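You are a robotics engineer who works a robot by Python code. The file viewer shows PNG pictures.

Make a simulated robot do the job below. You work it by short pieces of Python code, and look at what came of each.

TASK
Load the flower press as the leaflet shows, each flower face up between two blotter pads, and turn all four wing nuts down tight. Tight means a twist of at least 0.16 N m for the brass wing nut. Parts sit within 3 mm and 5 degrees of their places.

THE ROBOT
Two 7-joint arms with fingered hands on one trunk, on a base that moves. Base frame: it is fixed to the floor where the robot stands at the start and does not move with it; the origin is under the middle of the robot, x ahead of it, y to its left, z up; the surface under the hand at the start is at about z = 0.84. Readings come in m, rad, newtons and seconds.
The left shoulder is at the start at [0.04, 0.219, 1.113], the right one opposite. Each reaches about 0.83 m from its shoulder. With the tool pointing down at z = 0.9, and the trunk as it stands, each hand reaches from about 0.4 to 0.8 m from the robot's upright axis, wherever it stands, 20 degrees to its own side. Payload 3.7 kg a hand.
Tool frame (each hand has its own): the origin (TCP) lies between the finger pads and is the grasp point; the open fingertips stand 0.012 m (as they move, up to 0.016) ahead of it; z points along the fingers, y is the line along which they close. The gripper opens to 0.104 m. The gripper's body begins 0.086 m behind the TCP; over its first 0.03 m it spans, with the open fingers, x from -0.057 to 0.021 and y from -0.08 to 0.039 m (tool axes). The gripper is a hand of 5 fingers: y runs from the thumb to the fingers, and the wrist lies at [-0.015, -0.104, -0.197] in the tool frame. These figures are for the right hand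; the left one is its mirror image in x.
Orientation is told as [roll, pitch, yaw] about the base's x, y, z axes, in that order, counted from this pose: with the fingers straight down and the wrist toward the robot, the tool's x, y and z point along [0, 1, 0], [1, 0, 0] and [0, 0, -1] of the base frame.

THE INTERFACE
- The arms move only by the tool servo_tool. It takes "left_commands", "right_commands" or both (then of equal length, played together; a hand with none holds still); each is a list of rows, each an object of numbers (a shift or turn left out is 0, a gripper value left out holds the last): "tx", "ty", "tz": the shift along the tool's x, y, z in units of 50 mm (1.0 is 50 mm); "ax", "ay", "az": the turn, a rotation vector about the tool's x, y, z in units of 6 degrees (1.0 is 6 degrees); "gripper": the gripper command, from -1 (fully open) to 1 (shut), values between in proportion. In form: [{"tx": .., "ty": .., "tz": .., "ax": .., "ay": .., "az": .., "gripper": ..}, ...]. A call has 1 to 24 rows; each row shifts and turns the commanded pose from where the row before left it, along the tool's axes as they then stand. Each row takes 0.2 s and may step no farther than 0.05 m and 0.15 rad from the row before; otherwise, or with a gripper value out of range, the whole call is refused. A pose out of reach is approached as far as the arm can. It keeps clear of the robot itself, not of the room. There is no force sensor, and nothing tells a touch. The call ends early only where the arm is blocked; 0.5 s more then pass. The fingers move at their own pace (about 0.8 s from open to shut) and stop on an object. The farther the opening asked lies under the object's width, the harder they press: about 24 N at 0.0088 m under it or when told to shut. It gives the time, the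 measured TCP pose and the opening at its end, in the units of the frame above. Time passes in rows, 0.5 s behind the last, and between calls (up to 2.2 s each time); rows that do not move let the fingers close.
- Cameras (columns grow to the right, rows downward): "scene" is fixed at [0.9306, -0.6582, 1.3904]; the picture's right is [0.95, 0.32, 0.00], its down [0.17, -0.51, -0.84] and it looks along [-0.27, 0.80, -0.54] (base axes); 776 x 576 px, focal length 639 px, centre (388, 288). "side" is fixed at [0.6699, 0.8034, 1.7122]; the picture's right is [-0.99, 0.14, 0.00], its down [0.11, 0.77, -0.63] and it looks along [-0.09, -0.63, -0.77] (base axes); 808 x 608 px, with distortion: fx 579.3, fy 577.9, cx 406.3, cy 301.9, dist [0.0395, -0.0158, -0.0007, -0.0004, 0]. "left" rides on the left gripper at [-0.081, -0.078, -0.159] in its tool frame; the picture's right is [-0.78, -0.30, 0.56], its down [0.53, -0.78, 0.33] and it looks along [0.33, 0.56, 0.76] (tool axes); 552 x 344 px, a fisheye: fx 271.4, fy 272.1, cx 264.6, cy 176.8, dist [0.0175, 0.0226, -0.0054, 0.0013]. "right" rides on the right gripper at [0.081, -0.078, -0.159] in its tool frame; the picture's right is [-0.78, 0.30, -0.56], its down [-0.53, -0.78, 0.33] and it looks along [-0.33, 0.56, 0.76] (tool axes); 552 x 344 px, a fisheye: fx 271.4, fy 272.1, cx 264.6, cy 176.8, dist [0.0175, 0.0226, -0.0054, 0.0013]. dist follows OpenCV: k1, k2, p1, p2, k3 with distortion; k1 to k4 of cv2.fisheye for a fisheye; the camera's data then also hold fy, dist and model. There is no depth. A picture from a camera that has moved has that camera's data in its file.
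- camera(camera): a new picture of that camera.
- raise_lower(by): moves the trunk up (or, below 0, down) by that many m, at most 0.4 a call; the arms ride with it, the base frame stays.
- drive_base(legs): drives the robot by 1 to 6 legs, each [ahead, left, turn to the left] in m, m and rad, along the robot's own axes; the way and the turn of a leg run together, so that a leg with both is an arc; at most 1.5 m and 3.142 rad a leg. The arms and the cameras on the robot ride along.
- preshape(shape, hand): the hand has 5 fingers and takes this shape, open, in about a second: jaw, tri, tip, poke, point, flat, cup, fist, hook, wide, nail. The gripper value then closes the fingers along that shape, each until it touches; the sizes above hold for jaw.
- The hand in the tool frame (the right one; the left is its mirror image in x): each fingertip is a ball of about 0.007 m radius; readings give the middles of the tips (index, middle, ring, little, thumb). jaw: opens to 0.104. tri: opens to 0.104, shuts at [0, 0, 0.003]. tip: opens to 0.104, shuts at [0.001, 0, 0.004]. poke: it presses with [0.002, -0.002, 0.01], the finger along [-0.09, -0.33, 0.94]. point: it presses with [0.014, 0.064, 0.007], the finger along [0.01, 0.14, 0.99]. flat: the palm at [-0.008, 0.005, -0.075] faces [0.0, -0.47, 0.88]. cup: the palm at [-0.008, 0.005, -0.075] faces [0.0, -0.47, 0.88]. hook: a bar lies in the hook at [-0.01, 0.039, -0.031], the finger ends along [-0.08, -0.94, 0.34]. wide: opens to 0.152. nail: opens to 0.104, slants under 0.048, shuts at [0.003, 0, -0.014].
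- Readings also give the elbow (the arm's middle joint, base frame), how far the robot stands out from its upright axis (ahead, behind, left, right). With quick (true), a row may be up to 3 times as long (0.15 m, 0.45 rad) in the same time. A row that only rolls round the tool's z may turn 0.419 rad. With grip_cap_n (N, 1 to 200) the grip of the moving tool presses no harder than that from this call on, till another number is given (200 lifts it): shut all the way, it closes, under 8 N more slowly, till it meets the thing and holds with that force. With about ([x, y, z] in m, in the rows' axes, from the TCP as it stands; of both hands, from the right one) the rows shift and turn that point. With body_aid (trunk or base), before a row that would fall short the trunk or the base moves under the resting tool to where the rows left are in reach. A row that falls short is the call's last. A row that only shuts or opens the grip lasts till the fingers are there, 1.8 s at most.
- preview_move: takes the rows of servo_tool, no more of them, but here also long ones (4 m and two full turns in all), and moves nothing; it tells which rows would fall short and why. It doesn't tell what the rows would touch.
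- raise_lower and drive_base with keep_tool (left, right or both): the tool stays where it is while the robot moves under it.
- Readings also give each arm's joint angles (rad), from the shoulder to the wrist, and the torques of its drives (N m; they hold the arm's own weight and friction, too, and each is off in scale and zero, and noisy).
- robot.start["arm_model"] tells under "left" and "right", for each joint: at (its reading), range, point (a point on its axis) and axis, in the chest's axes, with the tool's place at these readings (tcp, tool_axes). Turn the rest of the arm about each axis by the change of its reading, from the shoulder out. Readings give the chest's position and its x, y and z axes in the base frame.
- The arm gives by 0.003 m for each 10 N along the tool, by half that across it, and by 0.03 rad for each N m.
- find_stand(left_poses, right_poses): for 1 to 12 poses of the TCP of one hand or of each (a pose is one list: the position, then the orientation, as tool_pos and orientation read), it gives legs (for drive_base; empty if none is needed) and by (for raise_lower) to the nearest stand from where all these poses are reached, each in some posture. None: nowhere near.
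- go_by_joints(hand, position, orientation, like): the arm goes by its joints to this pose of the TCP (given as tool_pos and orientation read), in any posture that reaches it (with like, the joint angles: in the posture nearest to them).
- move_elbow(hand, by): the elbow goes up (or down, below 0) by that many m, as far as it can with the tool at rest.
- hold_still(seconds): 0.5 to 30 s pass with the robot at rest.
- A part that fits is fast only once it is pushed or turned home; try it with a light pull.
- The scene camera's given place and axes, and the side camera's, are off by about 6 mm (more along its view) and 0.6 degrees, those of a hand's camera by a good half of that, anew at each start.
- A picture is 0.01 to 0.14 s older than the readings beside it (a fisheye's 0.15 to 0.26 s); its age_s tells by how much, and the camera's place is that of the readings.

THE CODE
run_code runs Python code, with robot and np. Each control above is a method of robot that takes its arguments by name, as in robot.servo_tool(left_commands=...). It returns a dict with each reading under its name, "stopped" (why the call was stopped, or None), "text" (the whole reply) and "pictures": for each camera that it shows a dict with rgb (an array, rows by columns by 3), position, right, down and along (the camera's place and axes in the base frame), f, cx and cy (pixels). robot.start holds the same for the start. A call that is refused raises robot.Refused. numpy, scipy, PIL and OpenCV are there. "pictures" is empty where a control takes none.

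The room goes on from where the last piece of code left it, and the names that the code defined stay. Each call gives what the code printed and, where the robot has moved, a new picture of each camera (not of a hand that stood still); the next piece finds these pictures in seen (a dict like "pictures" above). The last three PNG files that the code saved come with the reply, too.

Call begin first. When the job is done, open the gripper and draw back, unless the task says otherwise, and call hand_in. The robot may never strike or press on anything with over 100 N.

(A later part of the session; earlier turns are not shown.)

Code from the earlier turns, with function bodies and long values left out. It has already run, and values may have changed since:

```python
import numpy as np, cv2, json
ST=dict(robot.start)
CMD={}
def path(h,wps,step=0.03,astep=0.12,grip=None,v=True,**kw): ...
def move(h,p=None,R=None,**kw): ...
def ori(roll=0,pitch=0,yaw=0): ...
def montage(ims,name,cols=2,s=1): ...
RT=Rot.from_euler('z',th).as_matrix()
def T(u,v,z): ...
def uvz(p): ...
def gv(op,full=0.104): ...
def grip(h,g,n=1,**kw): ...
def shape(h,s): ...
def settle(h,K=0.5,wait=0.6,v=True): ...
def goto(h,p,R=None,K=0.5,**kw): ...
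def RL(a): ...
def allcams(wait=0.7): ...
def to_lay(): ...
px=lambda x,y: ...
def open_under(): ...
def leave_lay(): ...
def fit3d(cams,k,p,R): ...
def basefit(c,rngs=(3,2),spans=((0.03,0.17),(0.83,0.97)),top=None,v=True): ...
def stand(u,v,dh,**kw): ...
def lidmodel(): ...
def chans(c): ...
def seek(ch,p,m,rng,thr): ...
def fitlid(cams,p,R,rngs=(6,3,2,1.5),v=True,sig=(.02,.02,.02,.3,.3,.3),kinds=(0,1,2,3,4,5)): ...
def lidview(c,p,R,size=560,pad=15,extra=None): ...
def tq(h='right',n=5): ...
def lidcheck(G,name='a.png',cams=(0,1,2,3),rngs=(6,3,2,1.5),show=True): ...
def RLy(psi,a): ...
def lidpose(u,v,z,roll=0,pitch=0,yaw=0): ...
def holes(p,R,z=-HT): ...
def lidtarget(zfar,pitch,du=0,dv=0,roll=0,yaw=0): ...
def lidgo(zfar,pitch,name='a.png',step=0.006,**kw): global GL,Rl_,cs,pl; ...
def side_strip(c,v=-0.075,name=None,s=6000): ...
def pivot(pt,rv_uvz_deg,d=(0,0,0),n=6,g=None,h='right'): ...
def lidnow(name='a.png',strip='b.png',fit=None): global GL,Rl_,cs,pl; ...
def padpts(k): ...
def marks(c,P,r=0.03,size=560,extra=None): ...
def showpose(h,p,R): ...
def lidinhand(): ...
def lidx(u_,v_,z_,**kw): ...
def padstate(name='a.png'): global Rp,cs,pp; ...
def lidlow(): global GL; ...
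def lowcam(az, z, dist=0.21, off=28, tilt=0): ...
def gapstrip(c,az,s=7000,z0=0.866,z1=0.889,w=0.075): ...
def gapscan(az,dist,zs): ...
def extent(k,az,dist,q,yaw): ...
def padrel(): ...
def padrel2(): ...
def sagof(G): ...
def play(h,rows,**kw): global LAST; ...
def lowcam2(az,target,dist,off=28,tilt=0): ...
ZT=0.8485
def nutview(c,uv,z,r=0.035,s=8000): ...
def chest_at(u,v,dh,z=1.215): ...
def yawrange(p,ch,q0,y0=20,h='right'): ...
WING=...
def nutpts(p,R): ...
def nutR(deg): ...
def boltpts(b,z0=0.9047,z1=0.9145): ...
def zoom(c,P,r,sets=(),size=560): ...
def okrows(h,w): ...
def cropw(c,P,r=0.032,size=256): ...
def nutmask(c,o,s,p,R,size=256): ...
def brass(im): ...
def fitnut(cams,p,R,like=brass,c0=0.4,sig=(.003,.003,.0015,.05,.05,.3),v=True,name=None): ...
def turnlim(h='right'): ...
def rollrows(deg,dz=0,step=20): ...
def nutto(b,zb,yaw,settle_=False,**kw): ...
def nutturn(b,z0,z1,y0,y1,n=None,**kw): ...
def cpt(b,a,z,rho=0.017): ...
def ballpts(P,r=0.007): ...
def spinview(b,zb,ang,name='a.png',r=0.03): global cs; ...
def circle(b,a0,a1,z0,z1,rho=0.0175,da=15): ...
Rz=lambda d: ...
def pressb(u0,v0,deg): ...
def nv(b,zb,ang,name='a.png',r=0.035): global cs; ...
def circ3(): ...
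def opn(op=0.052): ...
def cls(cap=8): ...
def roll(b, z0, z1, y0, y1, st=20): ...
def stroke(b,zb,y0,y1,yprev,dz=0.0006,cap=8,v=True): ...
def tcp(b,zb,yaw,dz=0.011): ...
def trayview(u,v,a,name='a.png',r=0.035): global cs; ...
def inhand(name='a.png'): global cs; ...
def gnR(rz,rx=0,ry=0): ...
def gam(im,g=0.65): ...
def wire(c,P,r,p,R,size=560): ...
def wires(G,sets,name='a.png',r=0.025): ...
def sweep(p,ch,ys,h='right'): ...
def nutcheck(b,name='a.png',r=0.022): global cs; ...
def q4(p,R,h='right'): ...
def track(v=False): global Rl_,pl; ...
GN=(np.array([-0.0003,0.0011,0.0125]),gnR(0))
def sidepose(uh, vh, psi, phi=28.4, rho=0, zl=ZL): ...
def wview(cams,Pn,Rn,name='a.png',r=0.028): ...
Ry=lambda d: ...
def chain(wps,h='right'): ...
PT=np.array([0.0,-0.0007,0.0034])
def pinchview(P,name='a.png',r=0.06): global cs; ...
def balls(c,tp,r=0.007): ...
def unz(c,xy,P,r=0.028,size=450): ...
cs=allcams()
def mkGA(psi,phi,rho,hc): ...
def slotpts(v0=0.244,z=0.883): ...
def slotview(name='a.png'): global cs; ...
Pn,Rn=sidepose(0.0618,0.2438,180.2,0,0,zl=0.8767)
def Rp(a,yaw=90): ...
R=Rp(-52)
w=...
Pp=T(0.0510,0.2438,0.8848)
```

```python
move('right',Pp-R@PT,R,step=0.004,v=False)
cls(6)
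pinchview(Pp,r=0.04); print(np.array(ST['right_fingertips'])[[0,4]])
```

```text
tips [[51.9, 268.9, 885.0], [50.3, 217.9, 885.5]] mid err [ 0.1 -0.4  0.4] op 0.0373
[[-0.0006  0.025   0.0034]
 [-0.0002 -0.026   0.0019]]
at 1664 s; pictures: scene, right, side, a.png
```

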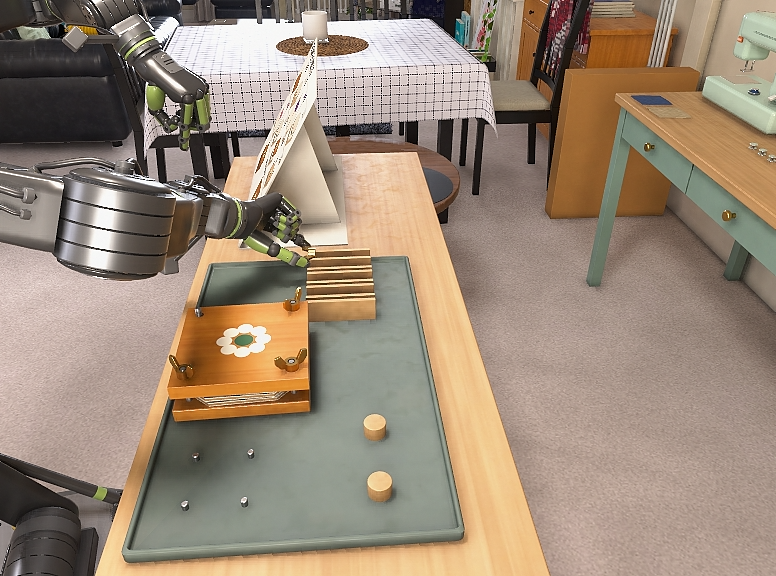

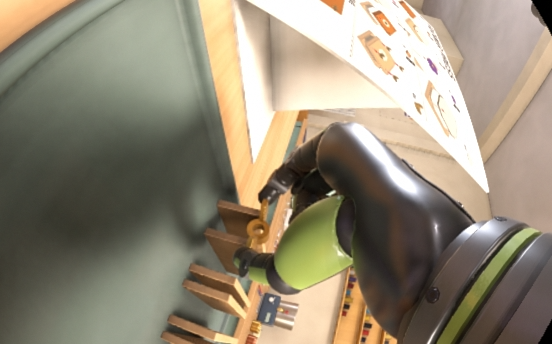

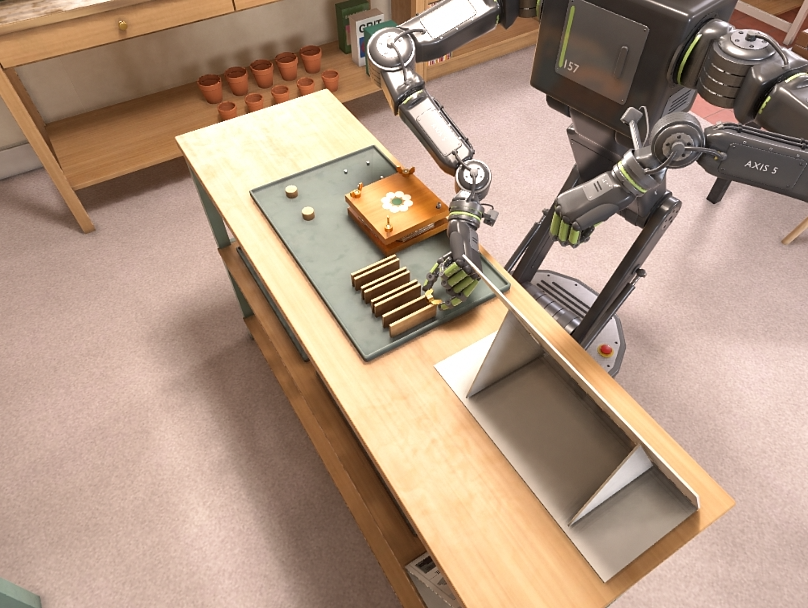

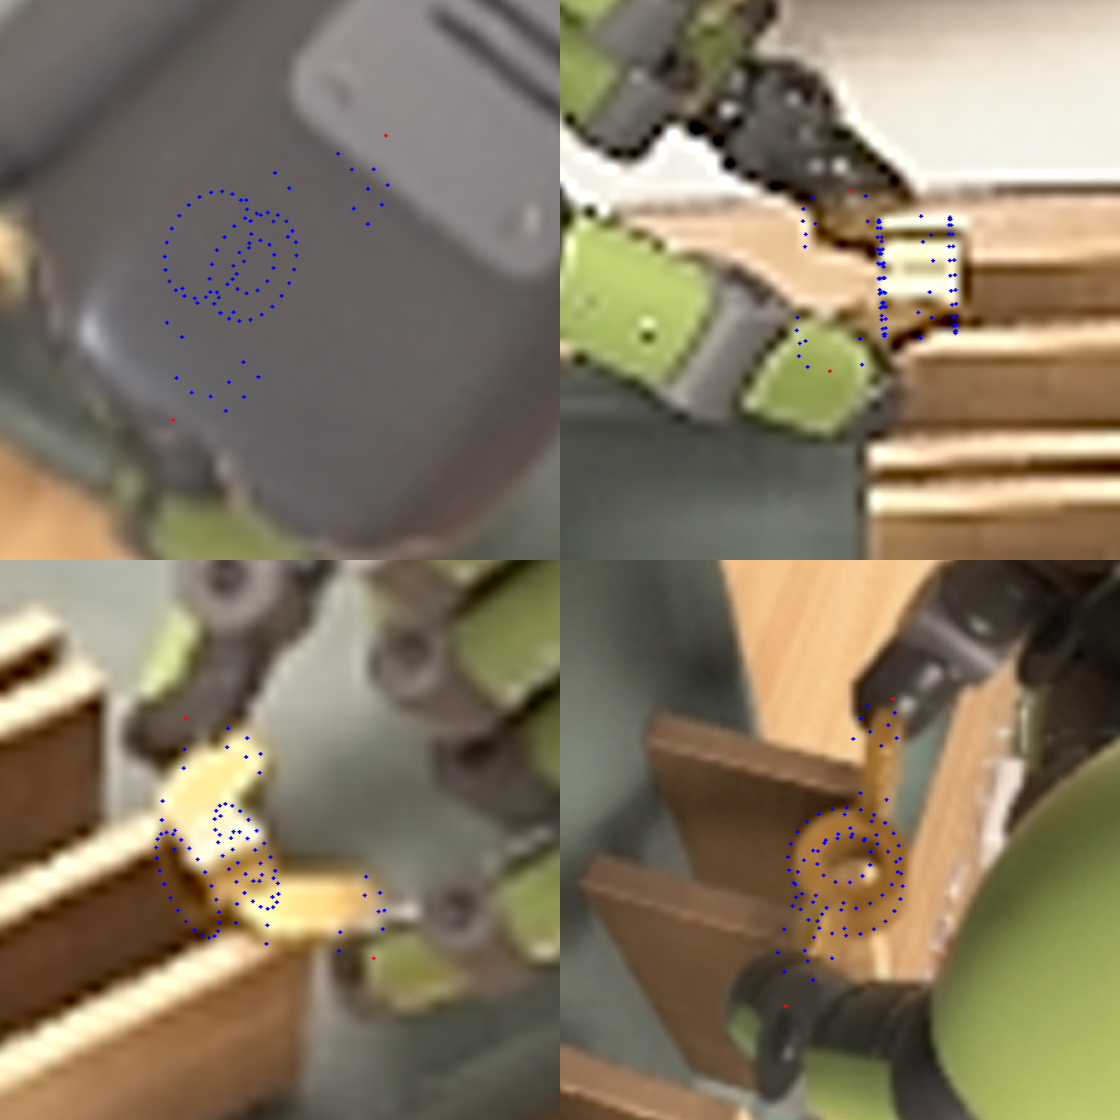

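```python
pt,Rt=cs[3]['te']; GC=(Rt.T@(Pn-pt),Rt.T@Rn); print(GC[0]*1e3)
move('right',Pp+[0,0,0.004]-R@PT,R,step=0.002)
def heldview(name='a.png',r=0.04):
    global Pn,Rn,cs
    cs=allcams(); pt,Rt=cs[3]['te']; Pn,Rn=pt+Rt@GC[0],Rt@GC[1]; tp=pt+np.array(ST['right_fingertips'])[[0,4]]@Rt.T
    print('nut base',(uvz(Pn)*1e3).round(1),'axis',(RT.T@Rn[:,2]).round(2),'op',ST['right_opening'],'tips',(uvz(tp)*1e3).round(1).tolist())
    montage([gam(zoom(c,Pn+Rn@[0,0,0.012],r,[nutpts(Pn,Rn),tp]),0.85) for c in cs],name)
heldview()
```

```text
[-9.843  -0.026  15.2215]
right at [0.5143 0.129  0.8913] err mm [-0.4 -1.8  0.4] deg [ 0.05  0.18 -0.23] op 0.0359
nut base [ 65.7 242.7 889.5] axis [-1. -0.  0.] op 0.0359 tips [[50.8, 267.7, 889.6], [49.2, 216.7, 890.1]]
at 1665 s; pictures: scene, right, side, a.png
```

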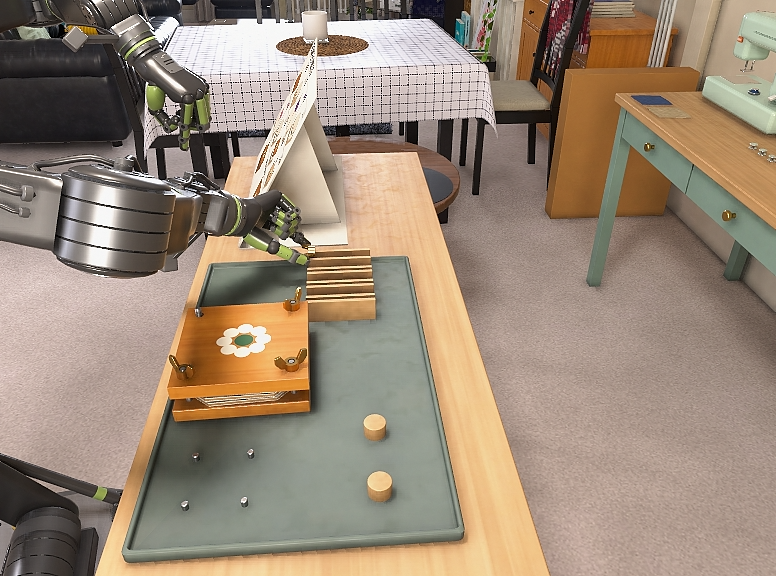

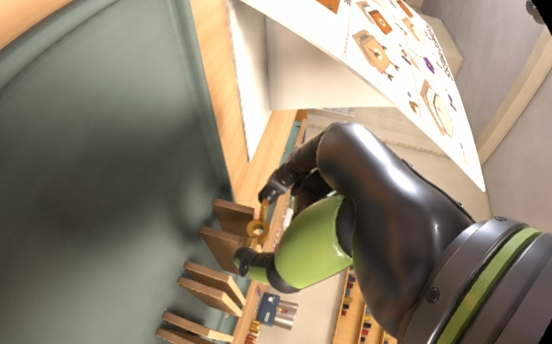

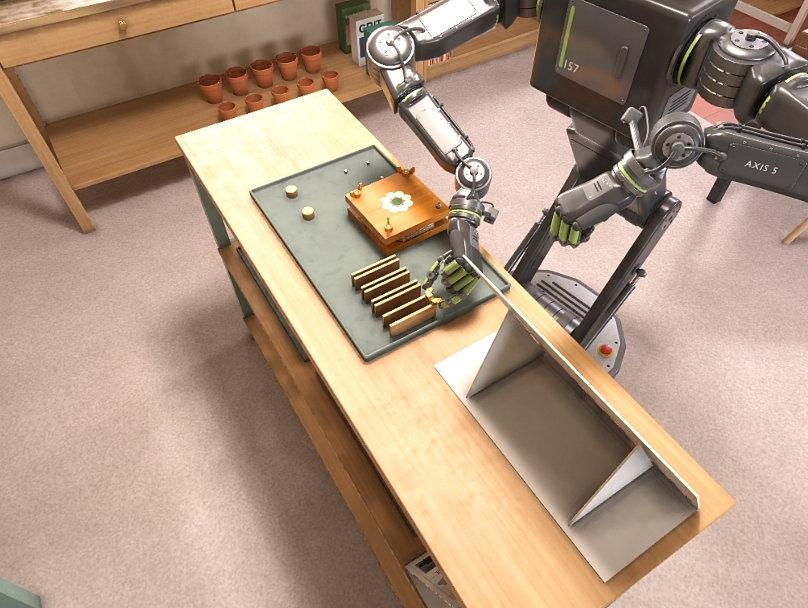

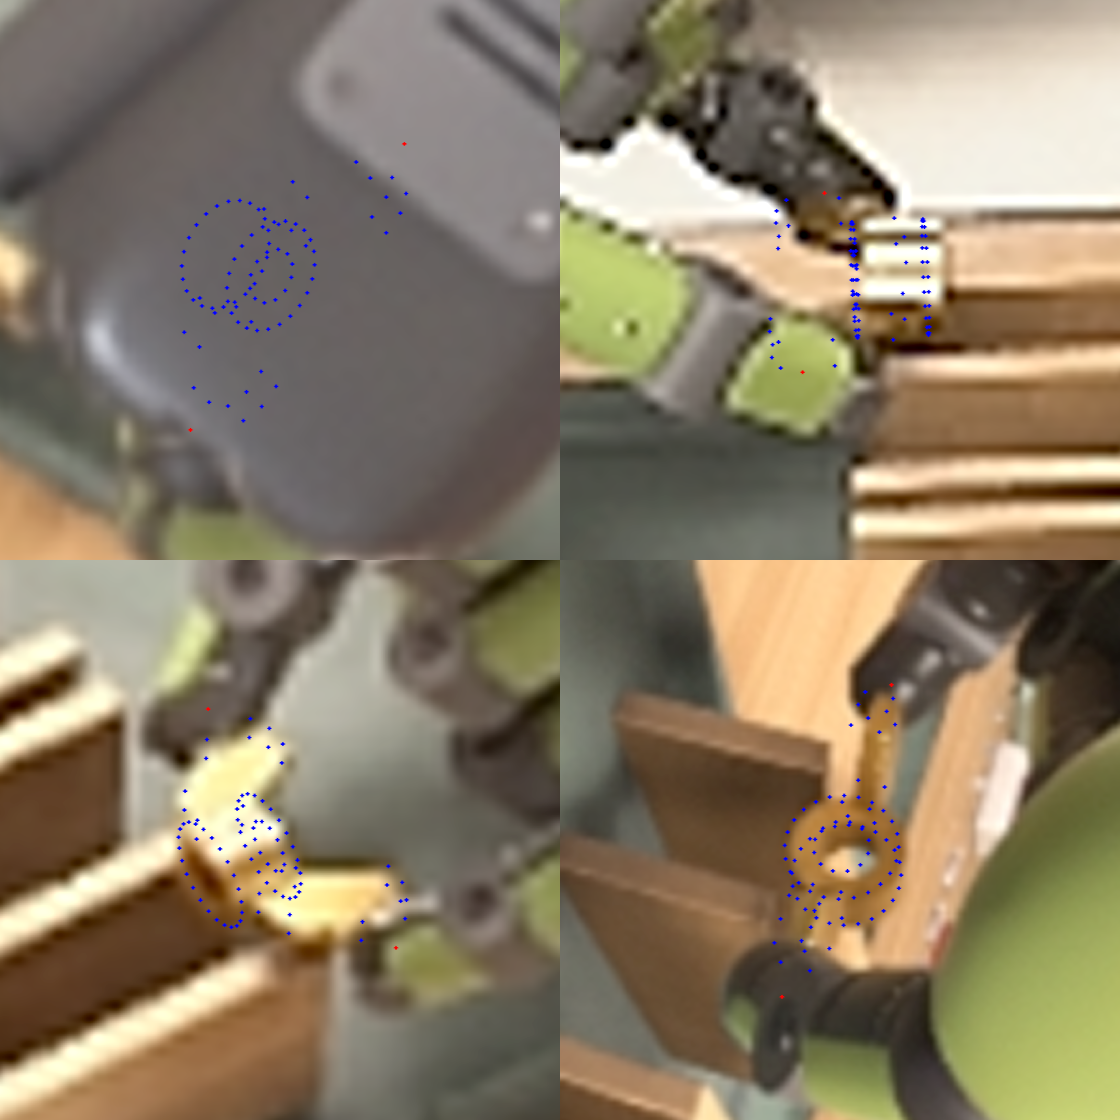

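```python
def at(P,a,yaw=90): R=Rp(a,yaw); return (P-R@PT,R)
w=[at(T(0.03,0.2438,0.890),-52),at(T(0.0,0.225,0.886),-35),at(T(-0.025,0.195,0.878),-5),at(T(-0.04,0.175,0.874),28)]
chain(w)
if okrows('right',w):
    path('right',w,step=0.005,astep=0.05); settle('right',0.5); heldview()
```

```text
[ 0.78  0.3  -1.29  1.75  0.05 -0.92 -0.19] 0.0 elbow [-0.164 -0.149  1.007] wrist [-0.119  0.14   1.025]
[ 0.84  0.36 -1.25  1.81  0.44 -1.   -0.22] 0.0 elbow [-0.153 -0.166  1.024] wrist [-0.103  0.121  1.059]
[ 0.99  0.44 -1.25  1.65  1.18 -1.01 -0.35] 0.0 elbow [-0.128 -0.184  1.066] wrist [-0.028  0.091  1.079]
[ 1.01  0.33 -1.17  1.18  1.77 -1.29 -0.61] 0.0 elbow [-0.122 -0.152  1.065] wrist [0.067 0.071 1.044]
right at [0.464  0.0332 0.8763] err mm [ 1.4  0.  -0.7] deg [ 0.25  0.   -0.11] op 0.0356
right est [-37.3 175.1 876.1] err uvz [ 1.1 -0.6 -0.9] [ 0.22 -0.26 -0.11]
nut base [-35.5 175.1 858.1] axis [-0.18 -0.01  0.98] op 0.0329 tips [[-39.4, 200.6, 872.5], [-38.3, 149.3, 872.1]]
at 1675 s; pictures: scene, right, side, a.png
```

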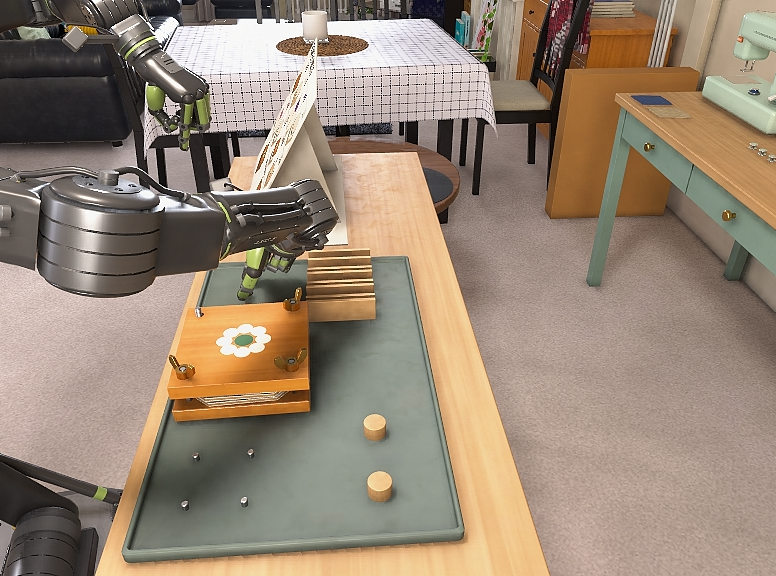

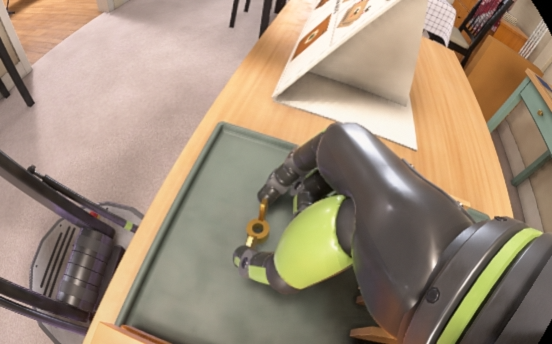

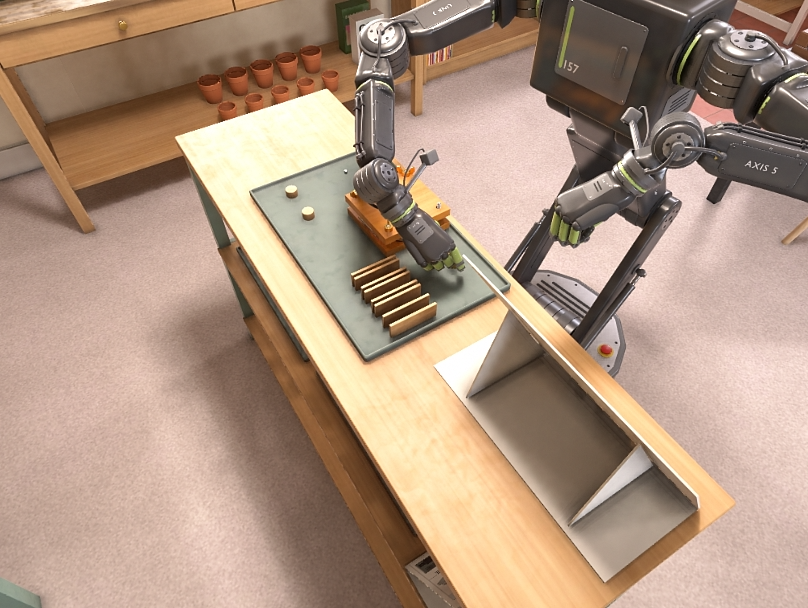

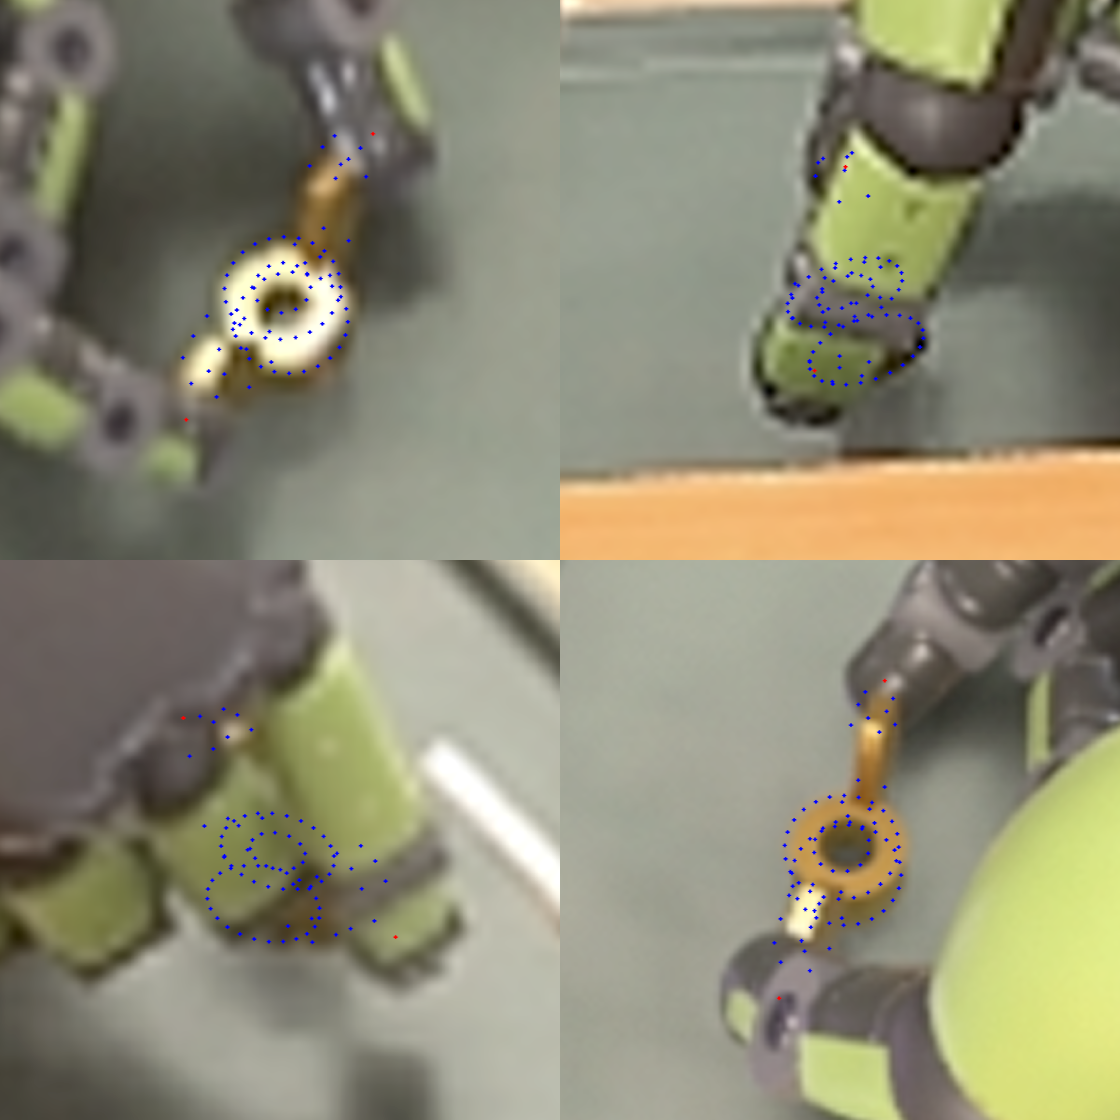

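```python
w=[at(T(-0.04,0.175,0.868),33)]
if okrows('right',w):
    path('right',w,step=0.003,astep=0.04); settle('right',0.6)
    move('right',*at(T(-0.04,0.175,0.8650),33),step=0.002); heldview()
```

```text
right at [0.4637 0.0315 0.871 ] err mm [ 0.8 -1.8  0.1] deg [-0.09  0.21 -0.11] op 0.0352
right est [-38.6 174.2 870.8] err uvz [-0.5 -1.5 -0. ] [ 0.04  0.17 -0.17]
right at [0.4625 0.0331 0.8693] err mm [-0.4 -0.2  1.4] deg [-0.09  0.21  0.12] op 0.0365
nut base [-38.6 175.5 851.8] axis [-0.09 -0.01  1.  ] op 0.0365 tips [[-41.1, 201.2, 866.3], [-40.2, 150.5, 868.2]]
at 1678 s; pictures: scene, right, side, a.png
```

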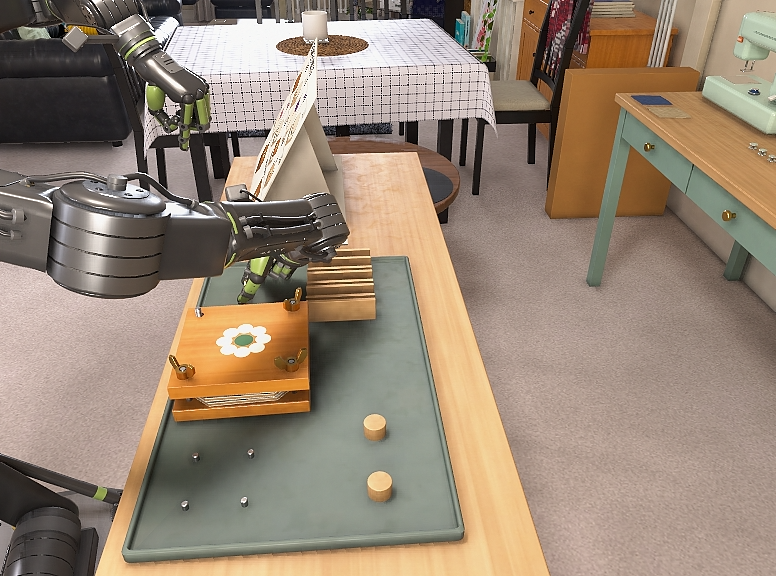

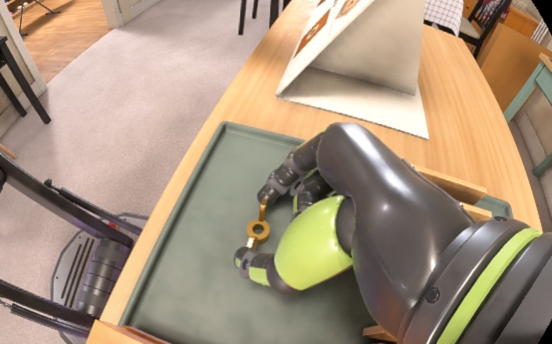

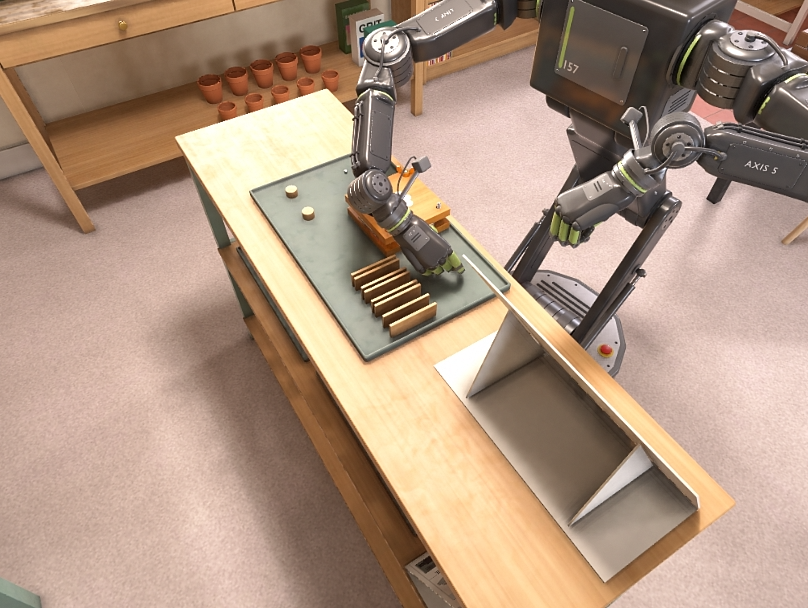

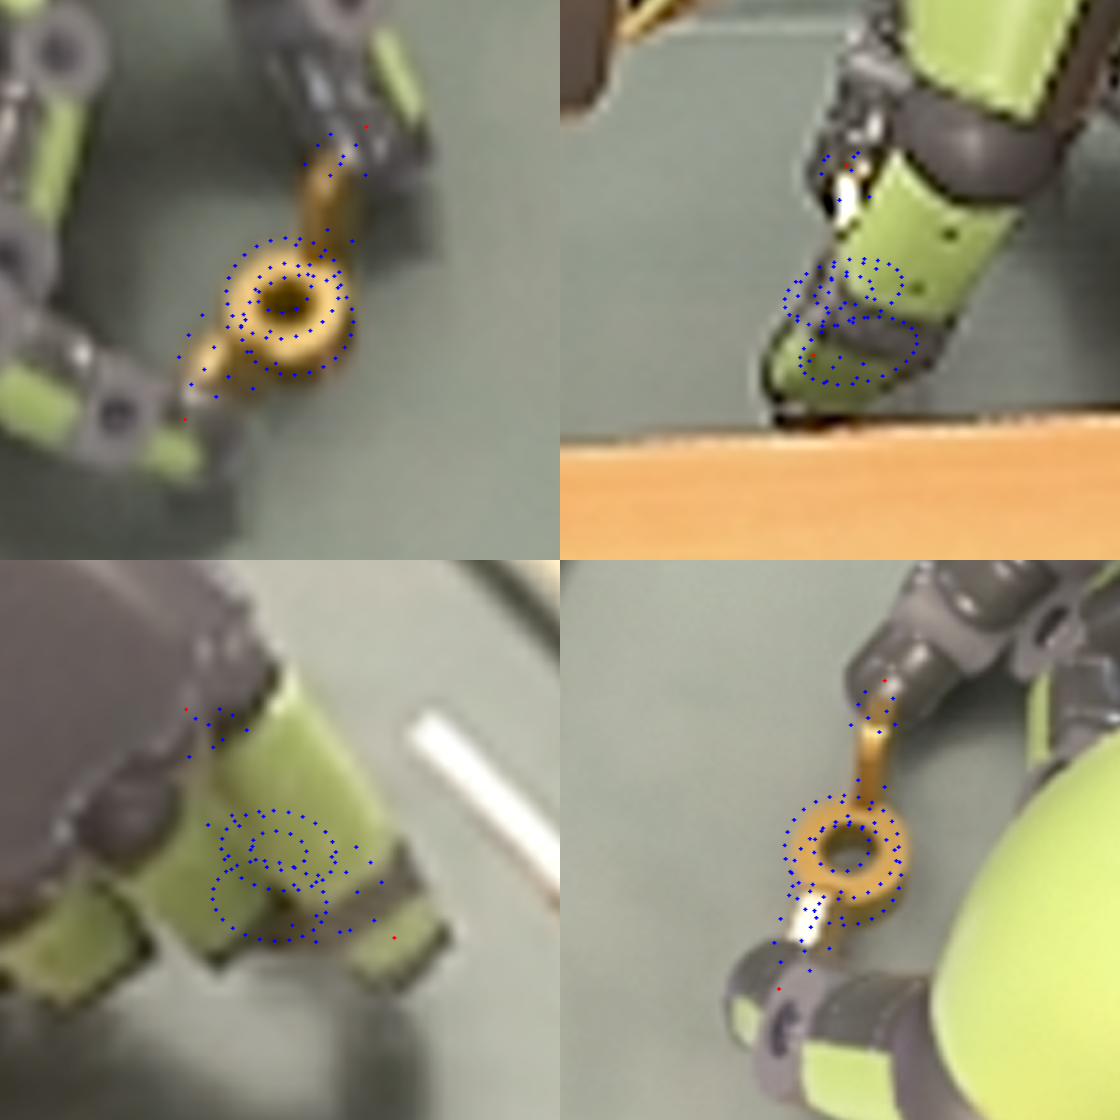

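```python
move('right',*at(T(-0.04,0.175,0.8632),33),step=0.001)
opn(0.054); print(ST['right_opening'])
p_,R_=CMD['right']
path('right',[(p_-R_[:,2]*0.02+[0,0,0.015],R_)],step=0.008)
trayview(-0.039,0.1755,90)
```

```text
right at [0.4637 0.0334 0.8675] err mm [0.8 0.1 1.4] deg [ 0.09  0.23 -0.4 ] op 0.0366
0.0538
right at [0.4724 0.0389 0.8989] err mm [-0.5  1.3  1.1] deg [-0.02  0.05 -0.11] op 0.0538
tips [[9.3, 34.9, 46.0], [44.5, -2.7, 83.7], [10.2, -33.6, 47.9]]
at 1682 s; pictures: scene, right, side, a.png
```

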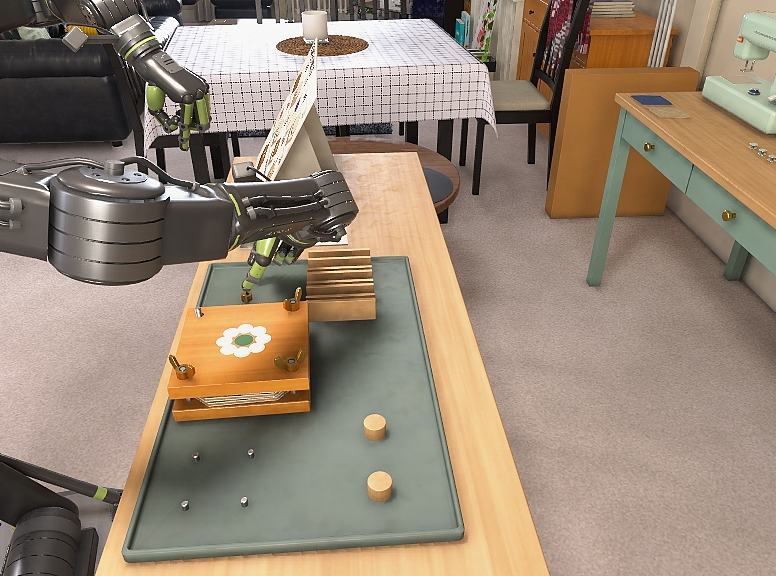

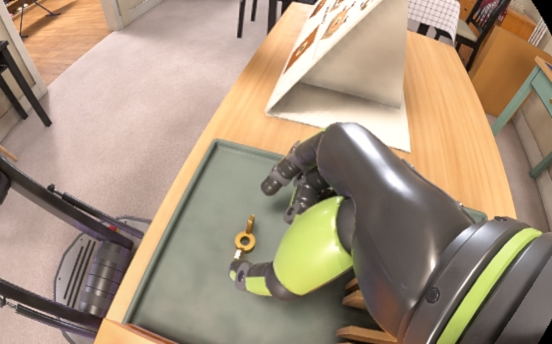

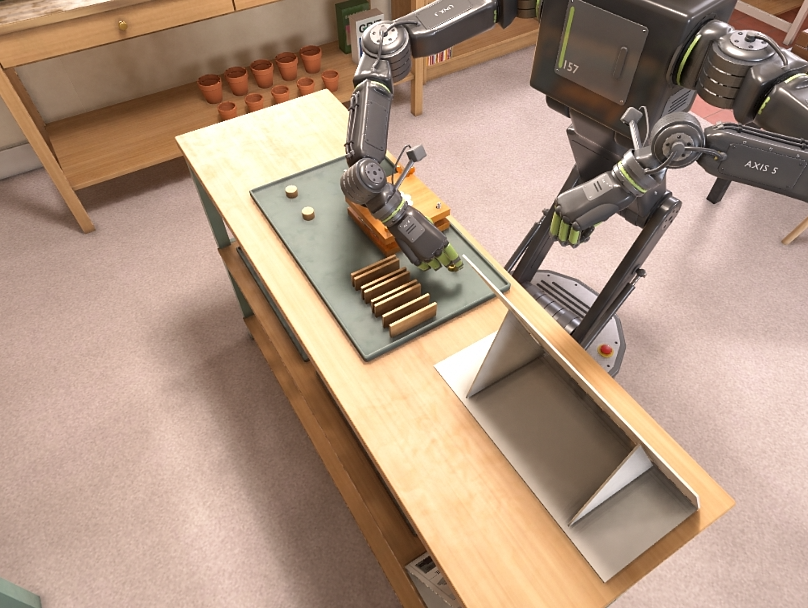

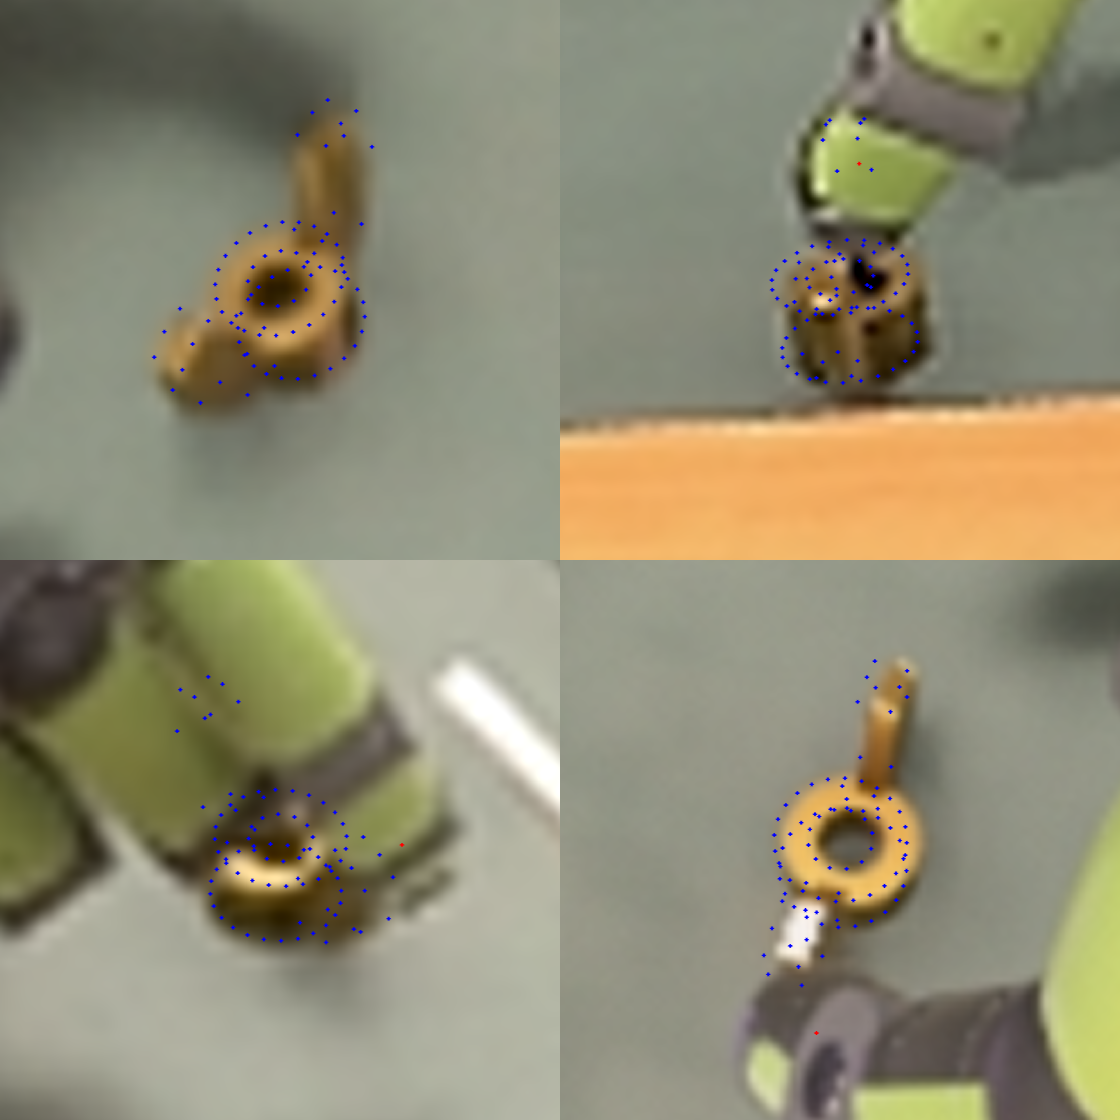

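```python
print(GN)
w=[(T(-0.03,0.176,0.94),Rp(15)),(T(-0.038,0.176,0.945),ori(0,0,45)),(T(-0.038,0.176,0.93),ori(0,0,-2))]
chain(w+[(T(-0.038,0.176,0.861),ori(0,0,-2))])
if okrows('right',w):
    path('right',w); shape('right','tri'); grip('right',gv(0.027))
    goto('right',T(-0.038,0.176,0.89),ori(0,0,-2))
    cs=allcams()
    PnC,RnC=fitnut([cs[0],cs[1],cs[3]],T(-0.038,0.1758,ZT),nutR(88),sig=(.002,.002,.0005,.01,.01,.1))
    wview(cs,PnC,RnC)
```

```text
(array([-0.0003,  0.0011,  0.0125]), array([[ 1.,  0.,  0.],
       [ 0., -1.,  0.],
       [ 0.,  0., -1.]]))
[ 1.15  0.45 -1.25  1.48  1.69 -1.18 -0.44] 0.0 elbow [-0.108 -0.184  1.108] wrist [0.035 0.072 1.127]
[ 1.23  0.51 -1.45  1.99  0.78 -1.22  0.91] 0.0 elbow [-0.106 -0.202  1.127] wrist [-0.101  0.092  1.142]
[ 1.51  0.24 -1.83  1.91  0.82 -1.57  1.97] 0.0 elbow [-0.079 -0.113  1.198] wrist [-0.143  0.165  1.127]
[ 1.21  0.25 -1.72  1.81  0.54 -1.6   1.86] 0.0 elbow [-0.099 -0.121  1.108] wrist [-0.143  0.165  1.058]
right at [0.4618 0.0332 0.9301] err mm [-1.1 -0.4  0.1] deg [-0.17 -0.19  0.1 ] op 0.0538
tri 0.0956 [ 0.0083  0.0579  0.003  -0.0094  0.0522  0.004  -0.025  -0.0064 -0.0553 -0.0362 -0.0077 -0.0622  0.0004 -0.0584  0.0011]
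opening 0.0253 [ 0.0088  0.018   0.0032 -0.0094  0.0202  0.0037 -0.0243 -0.007  -0.0582 -0.0367 -0.0086 -0.0633 -0.0002 -0.0173  0.0025]
right est [-38.9 176.6 890.5] err uvz [-0.9  0.6  0.5] [ 0.23 -0.03 -0.15]
nut [-37.5 176.  848.4] rpy [-0.  -0.  88.8] axis [-0.001 -0.001  1.   ] score 95.7
at 1692 s; pictures: scene, right, side, a.png
```

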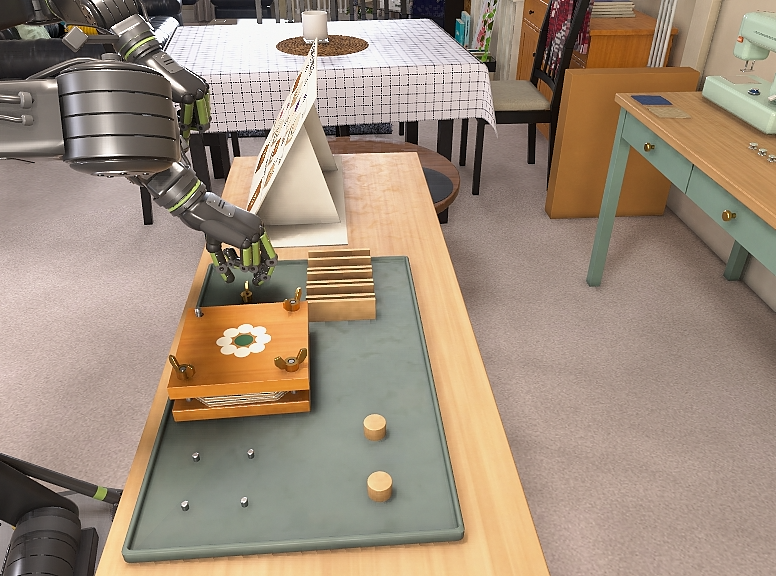

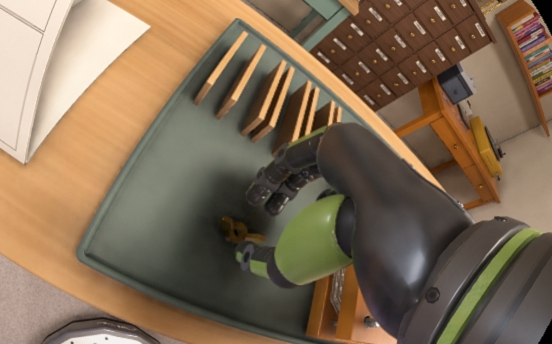

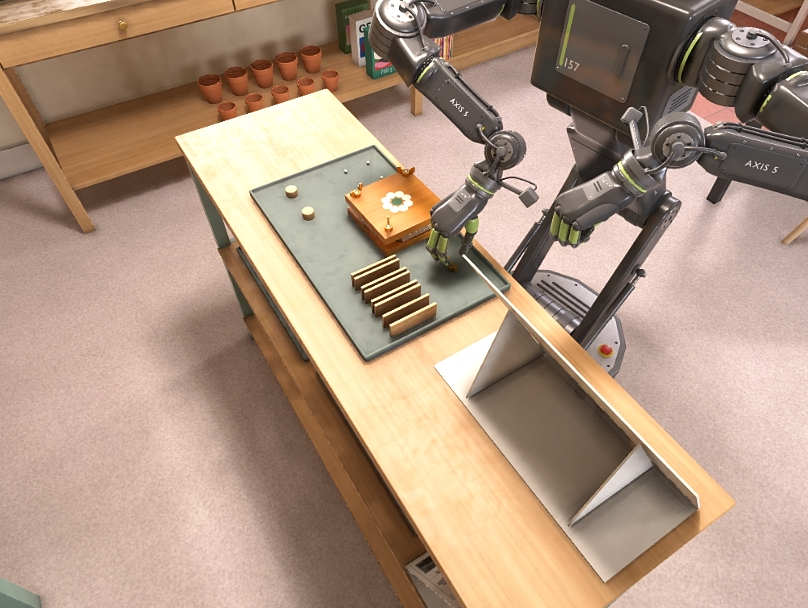

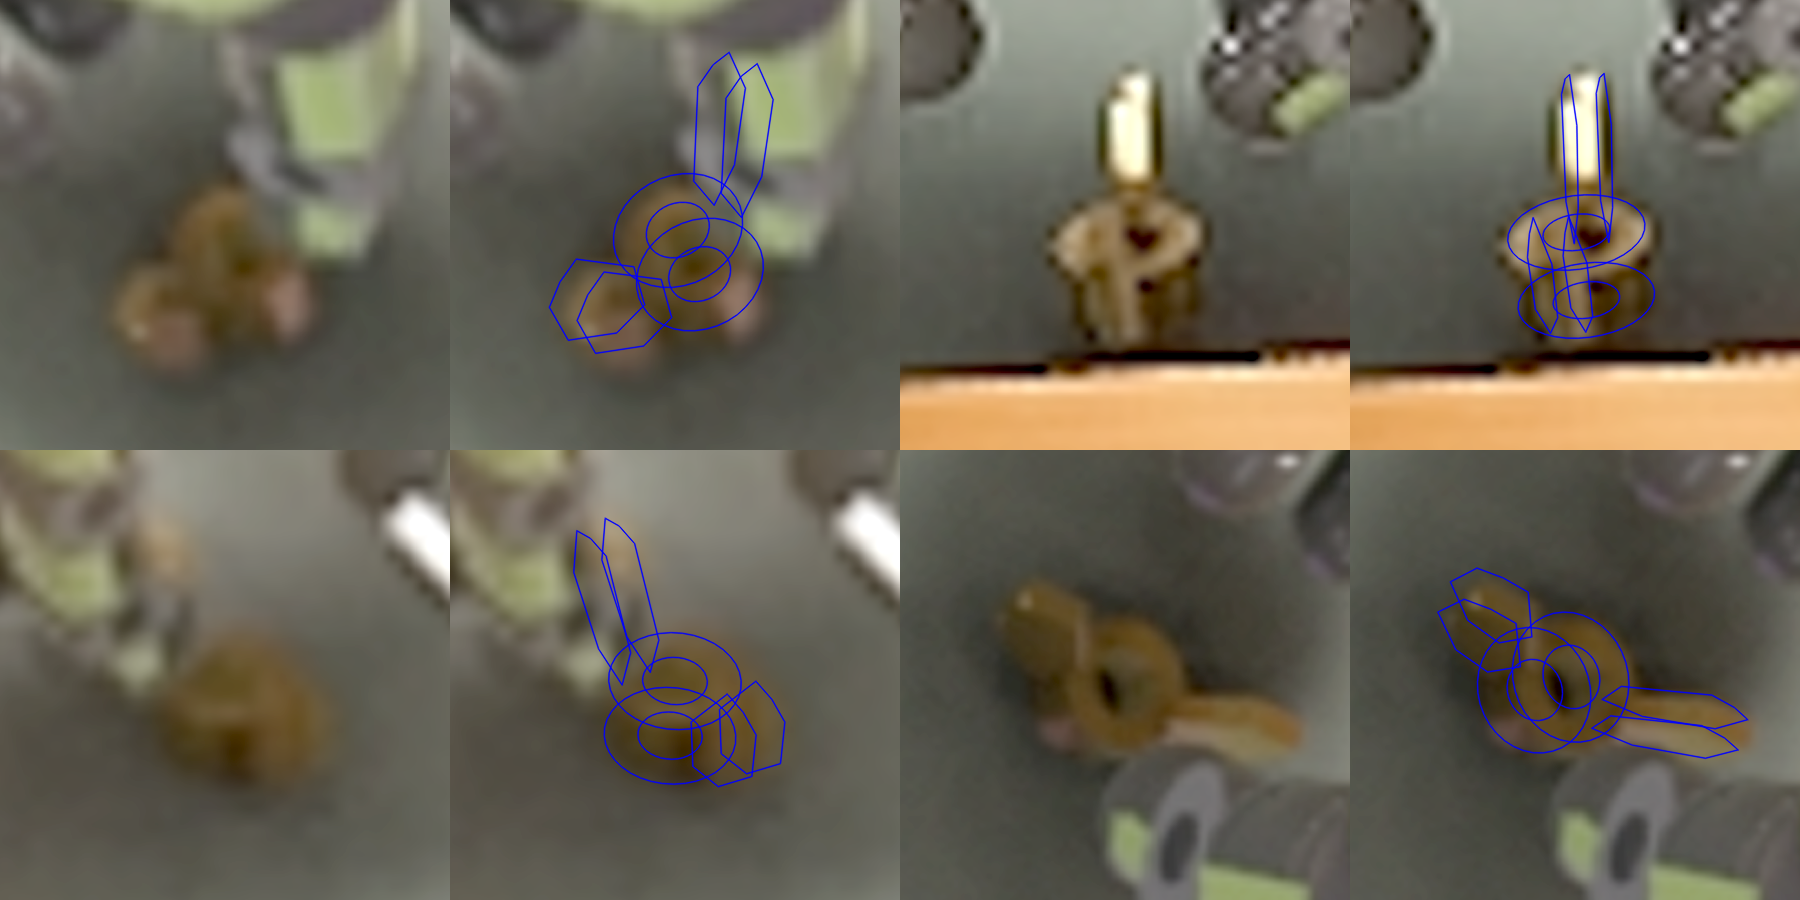

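```python
uC,vC,aC=-0.0379,0.1758,88.5
R=ori(0,0,aC-90)
move('right',T(uC,vC,0.872),R,step=0.008,v=False); settle('right',0.6)
move('right',T(uC,vC,0.8635),R,step=0.004,v=False); settle('right',0.6)
move('right',T(uC,vC,0.8606),R,step=0.002,v=False); settle('right',0)
trayview(uC,vC,aC)
```

```text
right est [-38.3 176.3 871.3] err uvz [-0.4  0.5 -0.7] [ 0.1  -0.03 -0.21]
right est [-37.1 174.5 863.6] err uvz [ 0.8 -1.3  0.1] [ 0.07 -0.07 -0.17]
right est [-38.5 175.4 861.4] err uvz [-0.6 -0.4  0.8] [0.08 0.06 0.29]
tips [[19.9, 8.2, 8.1], [20.7, -9.0, 8.8], [-22.2, 0.3, 10.0]]
at 1697 s; pictures: scene, right, side, a.png
```

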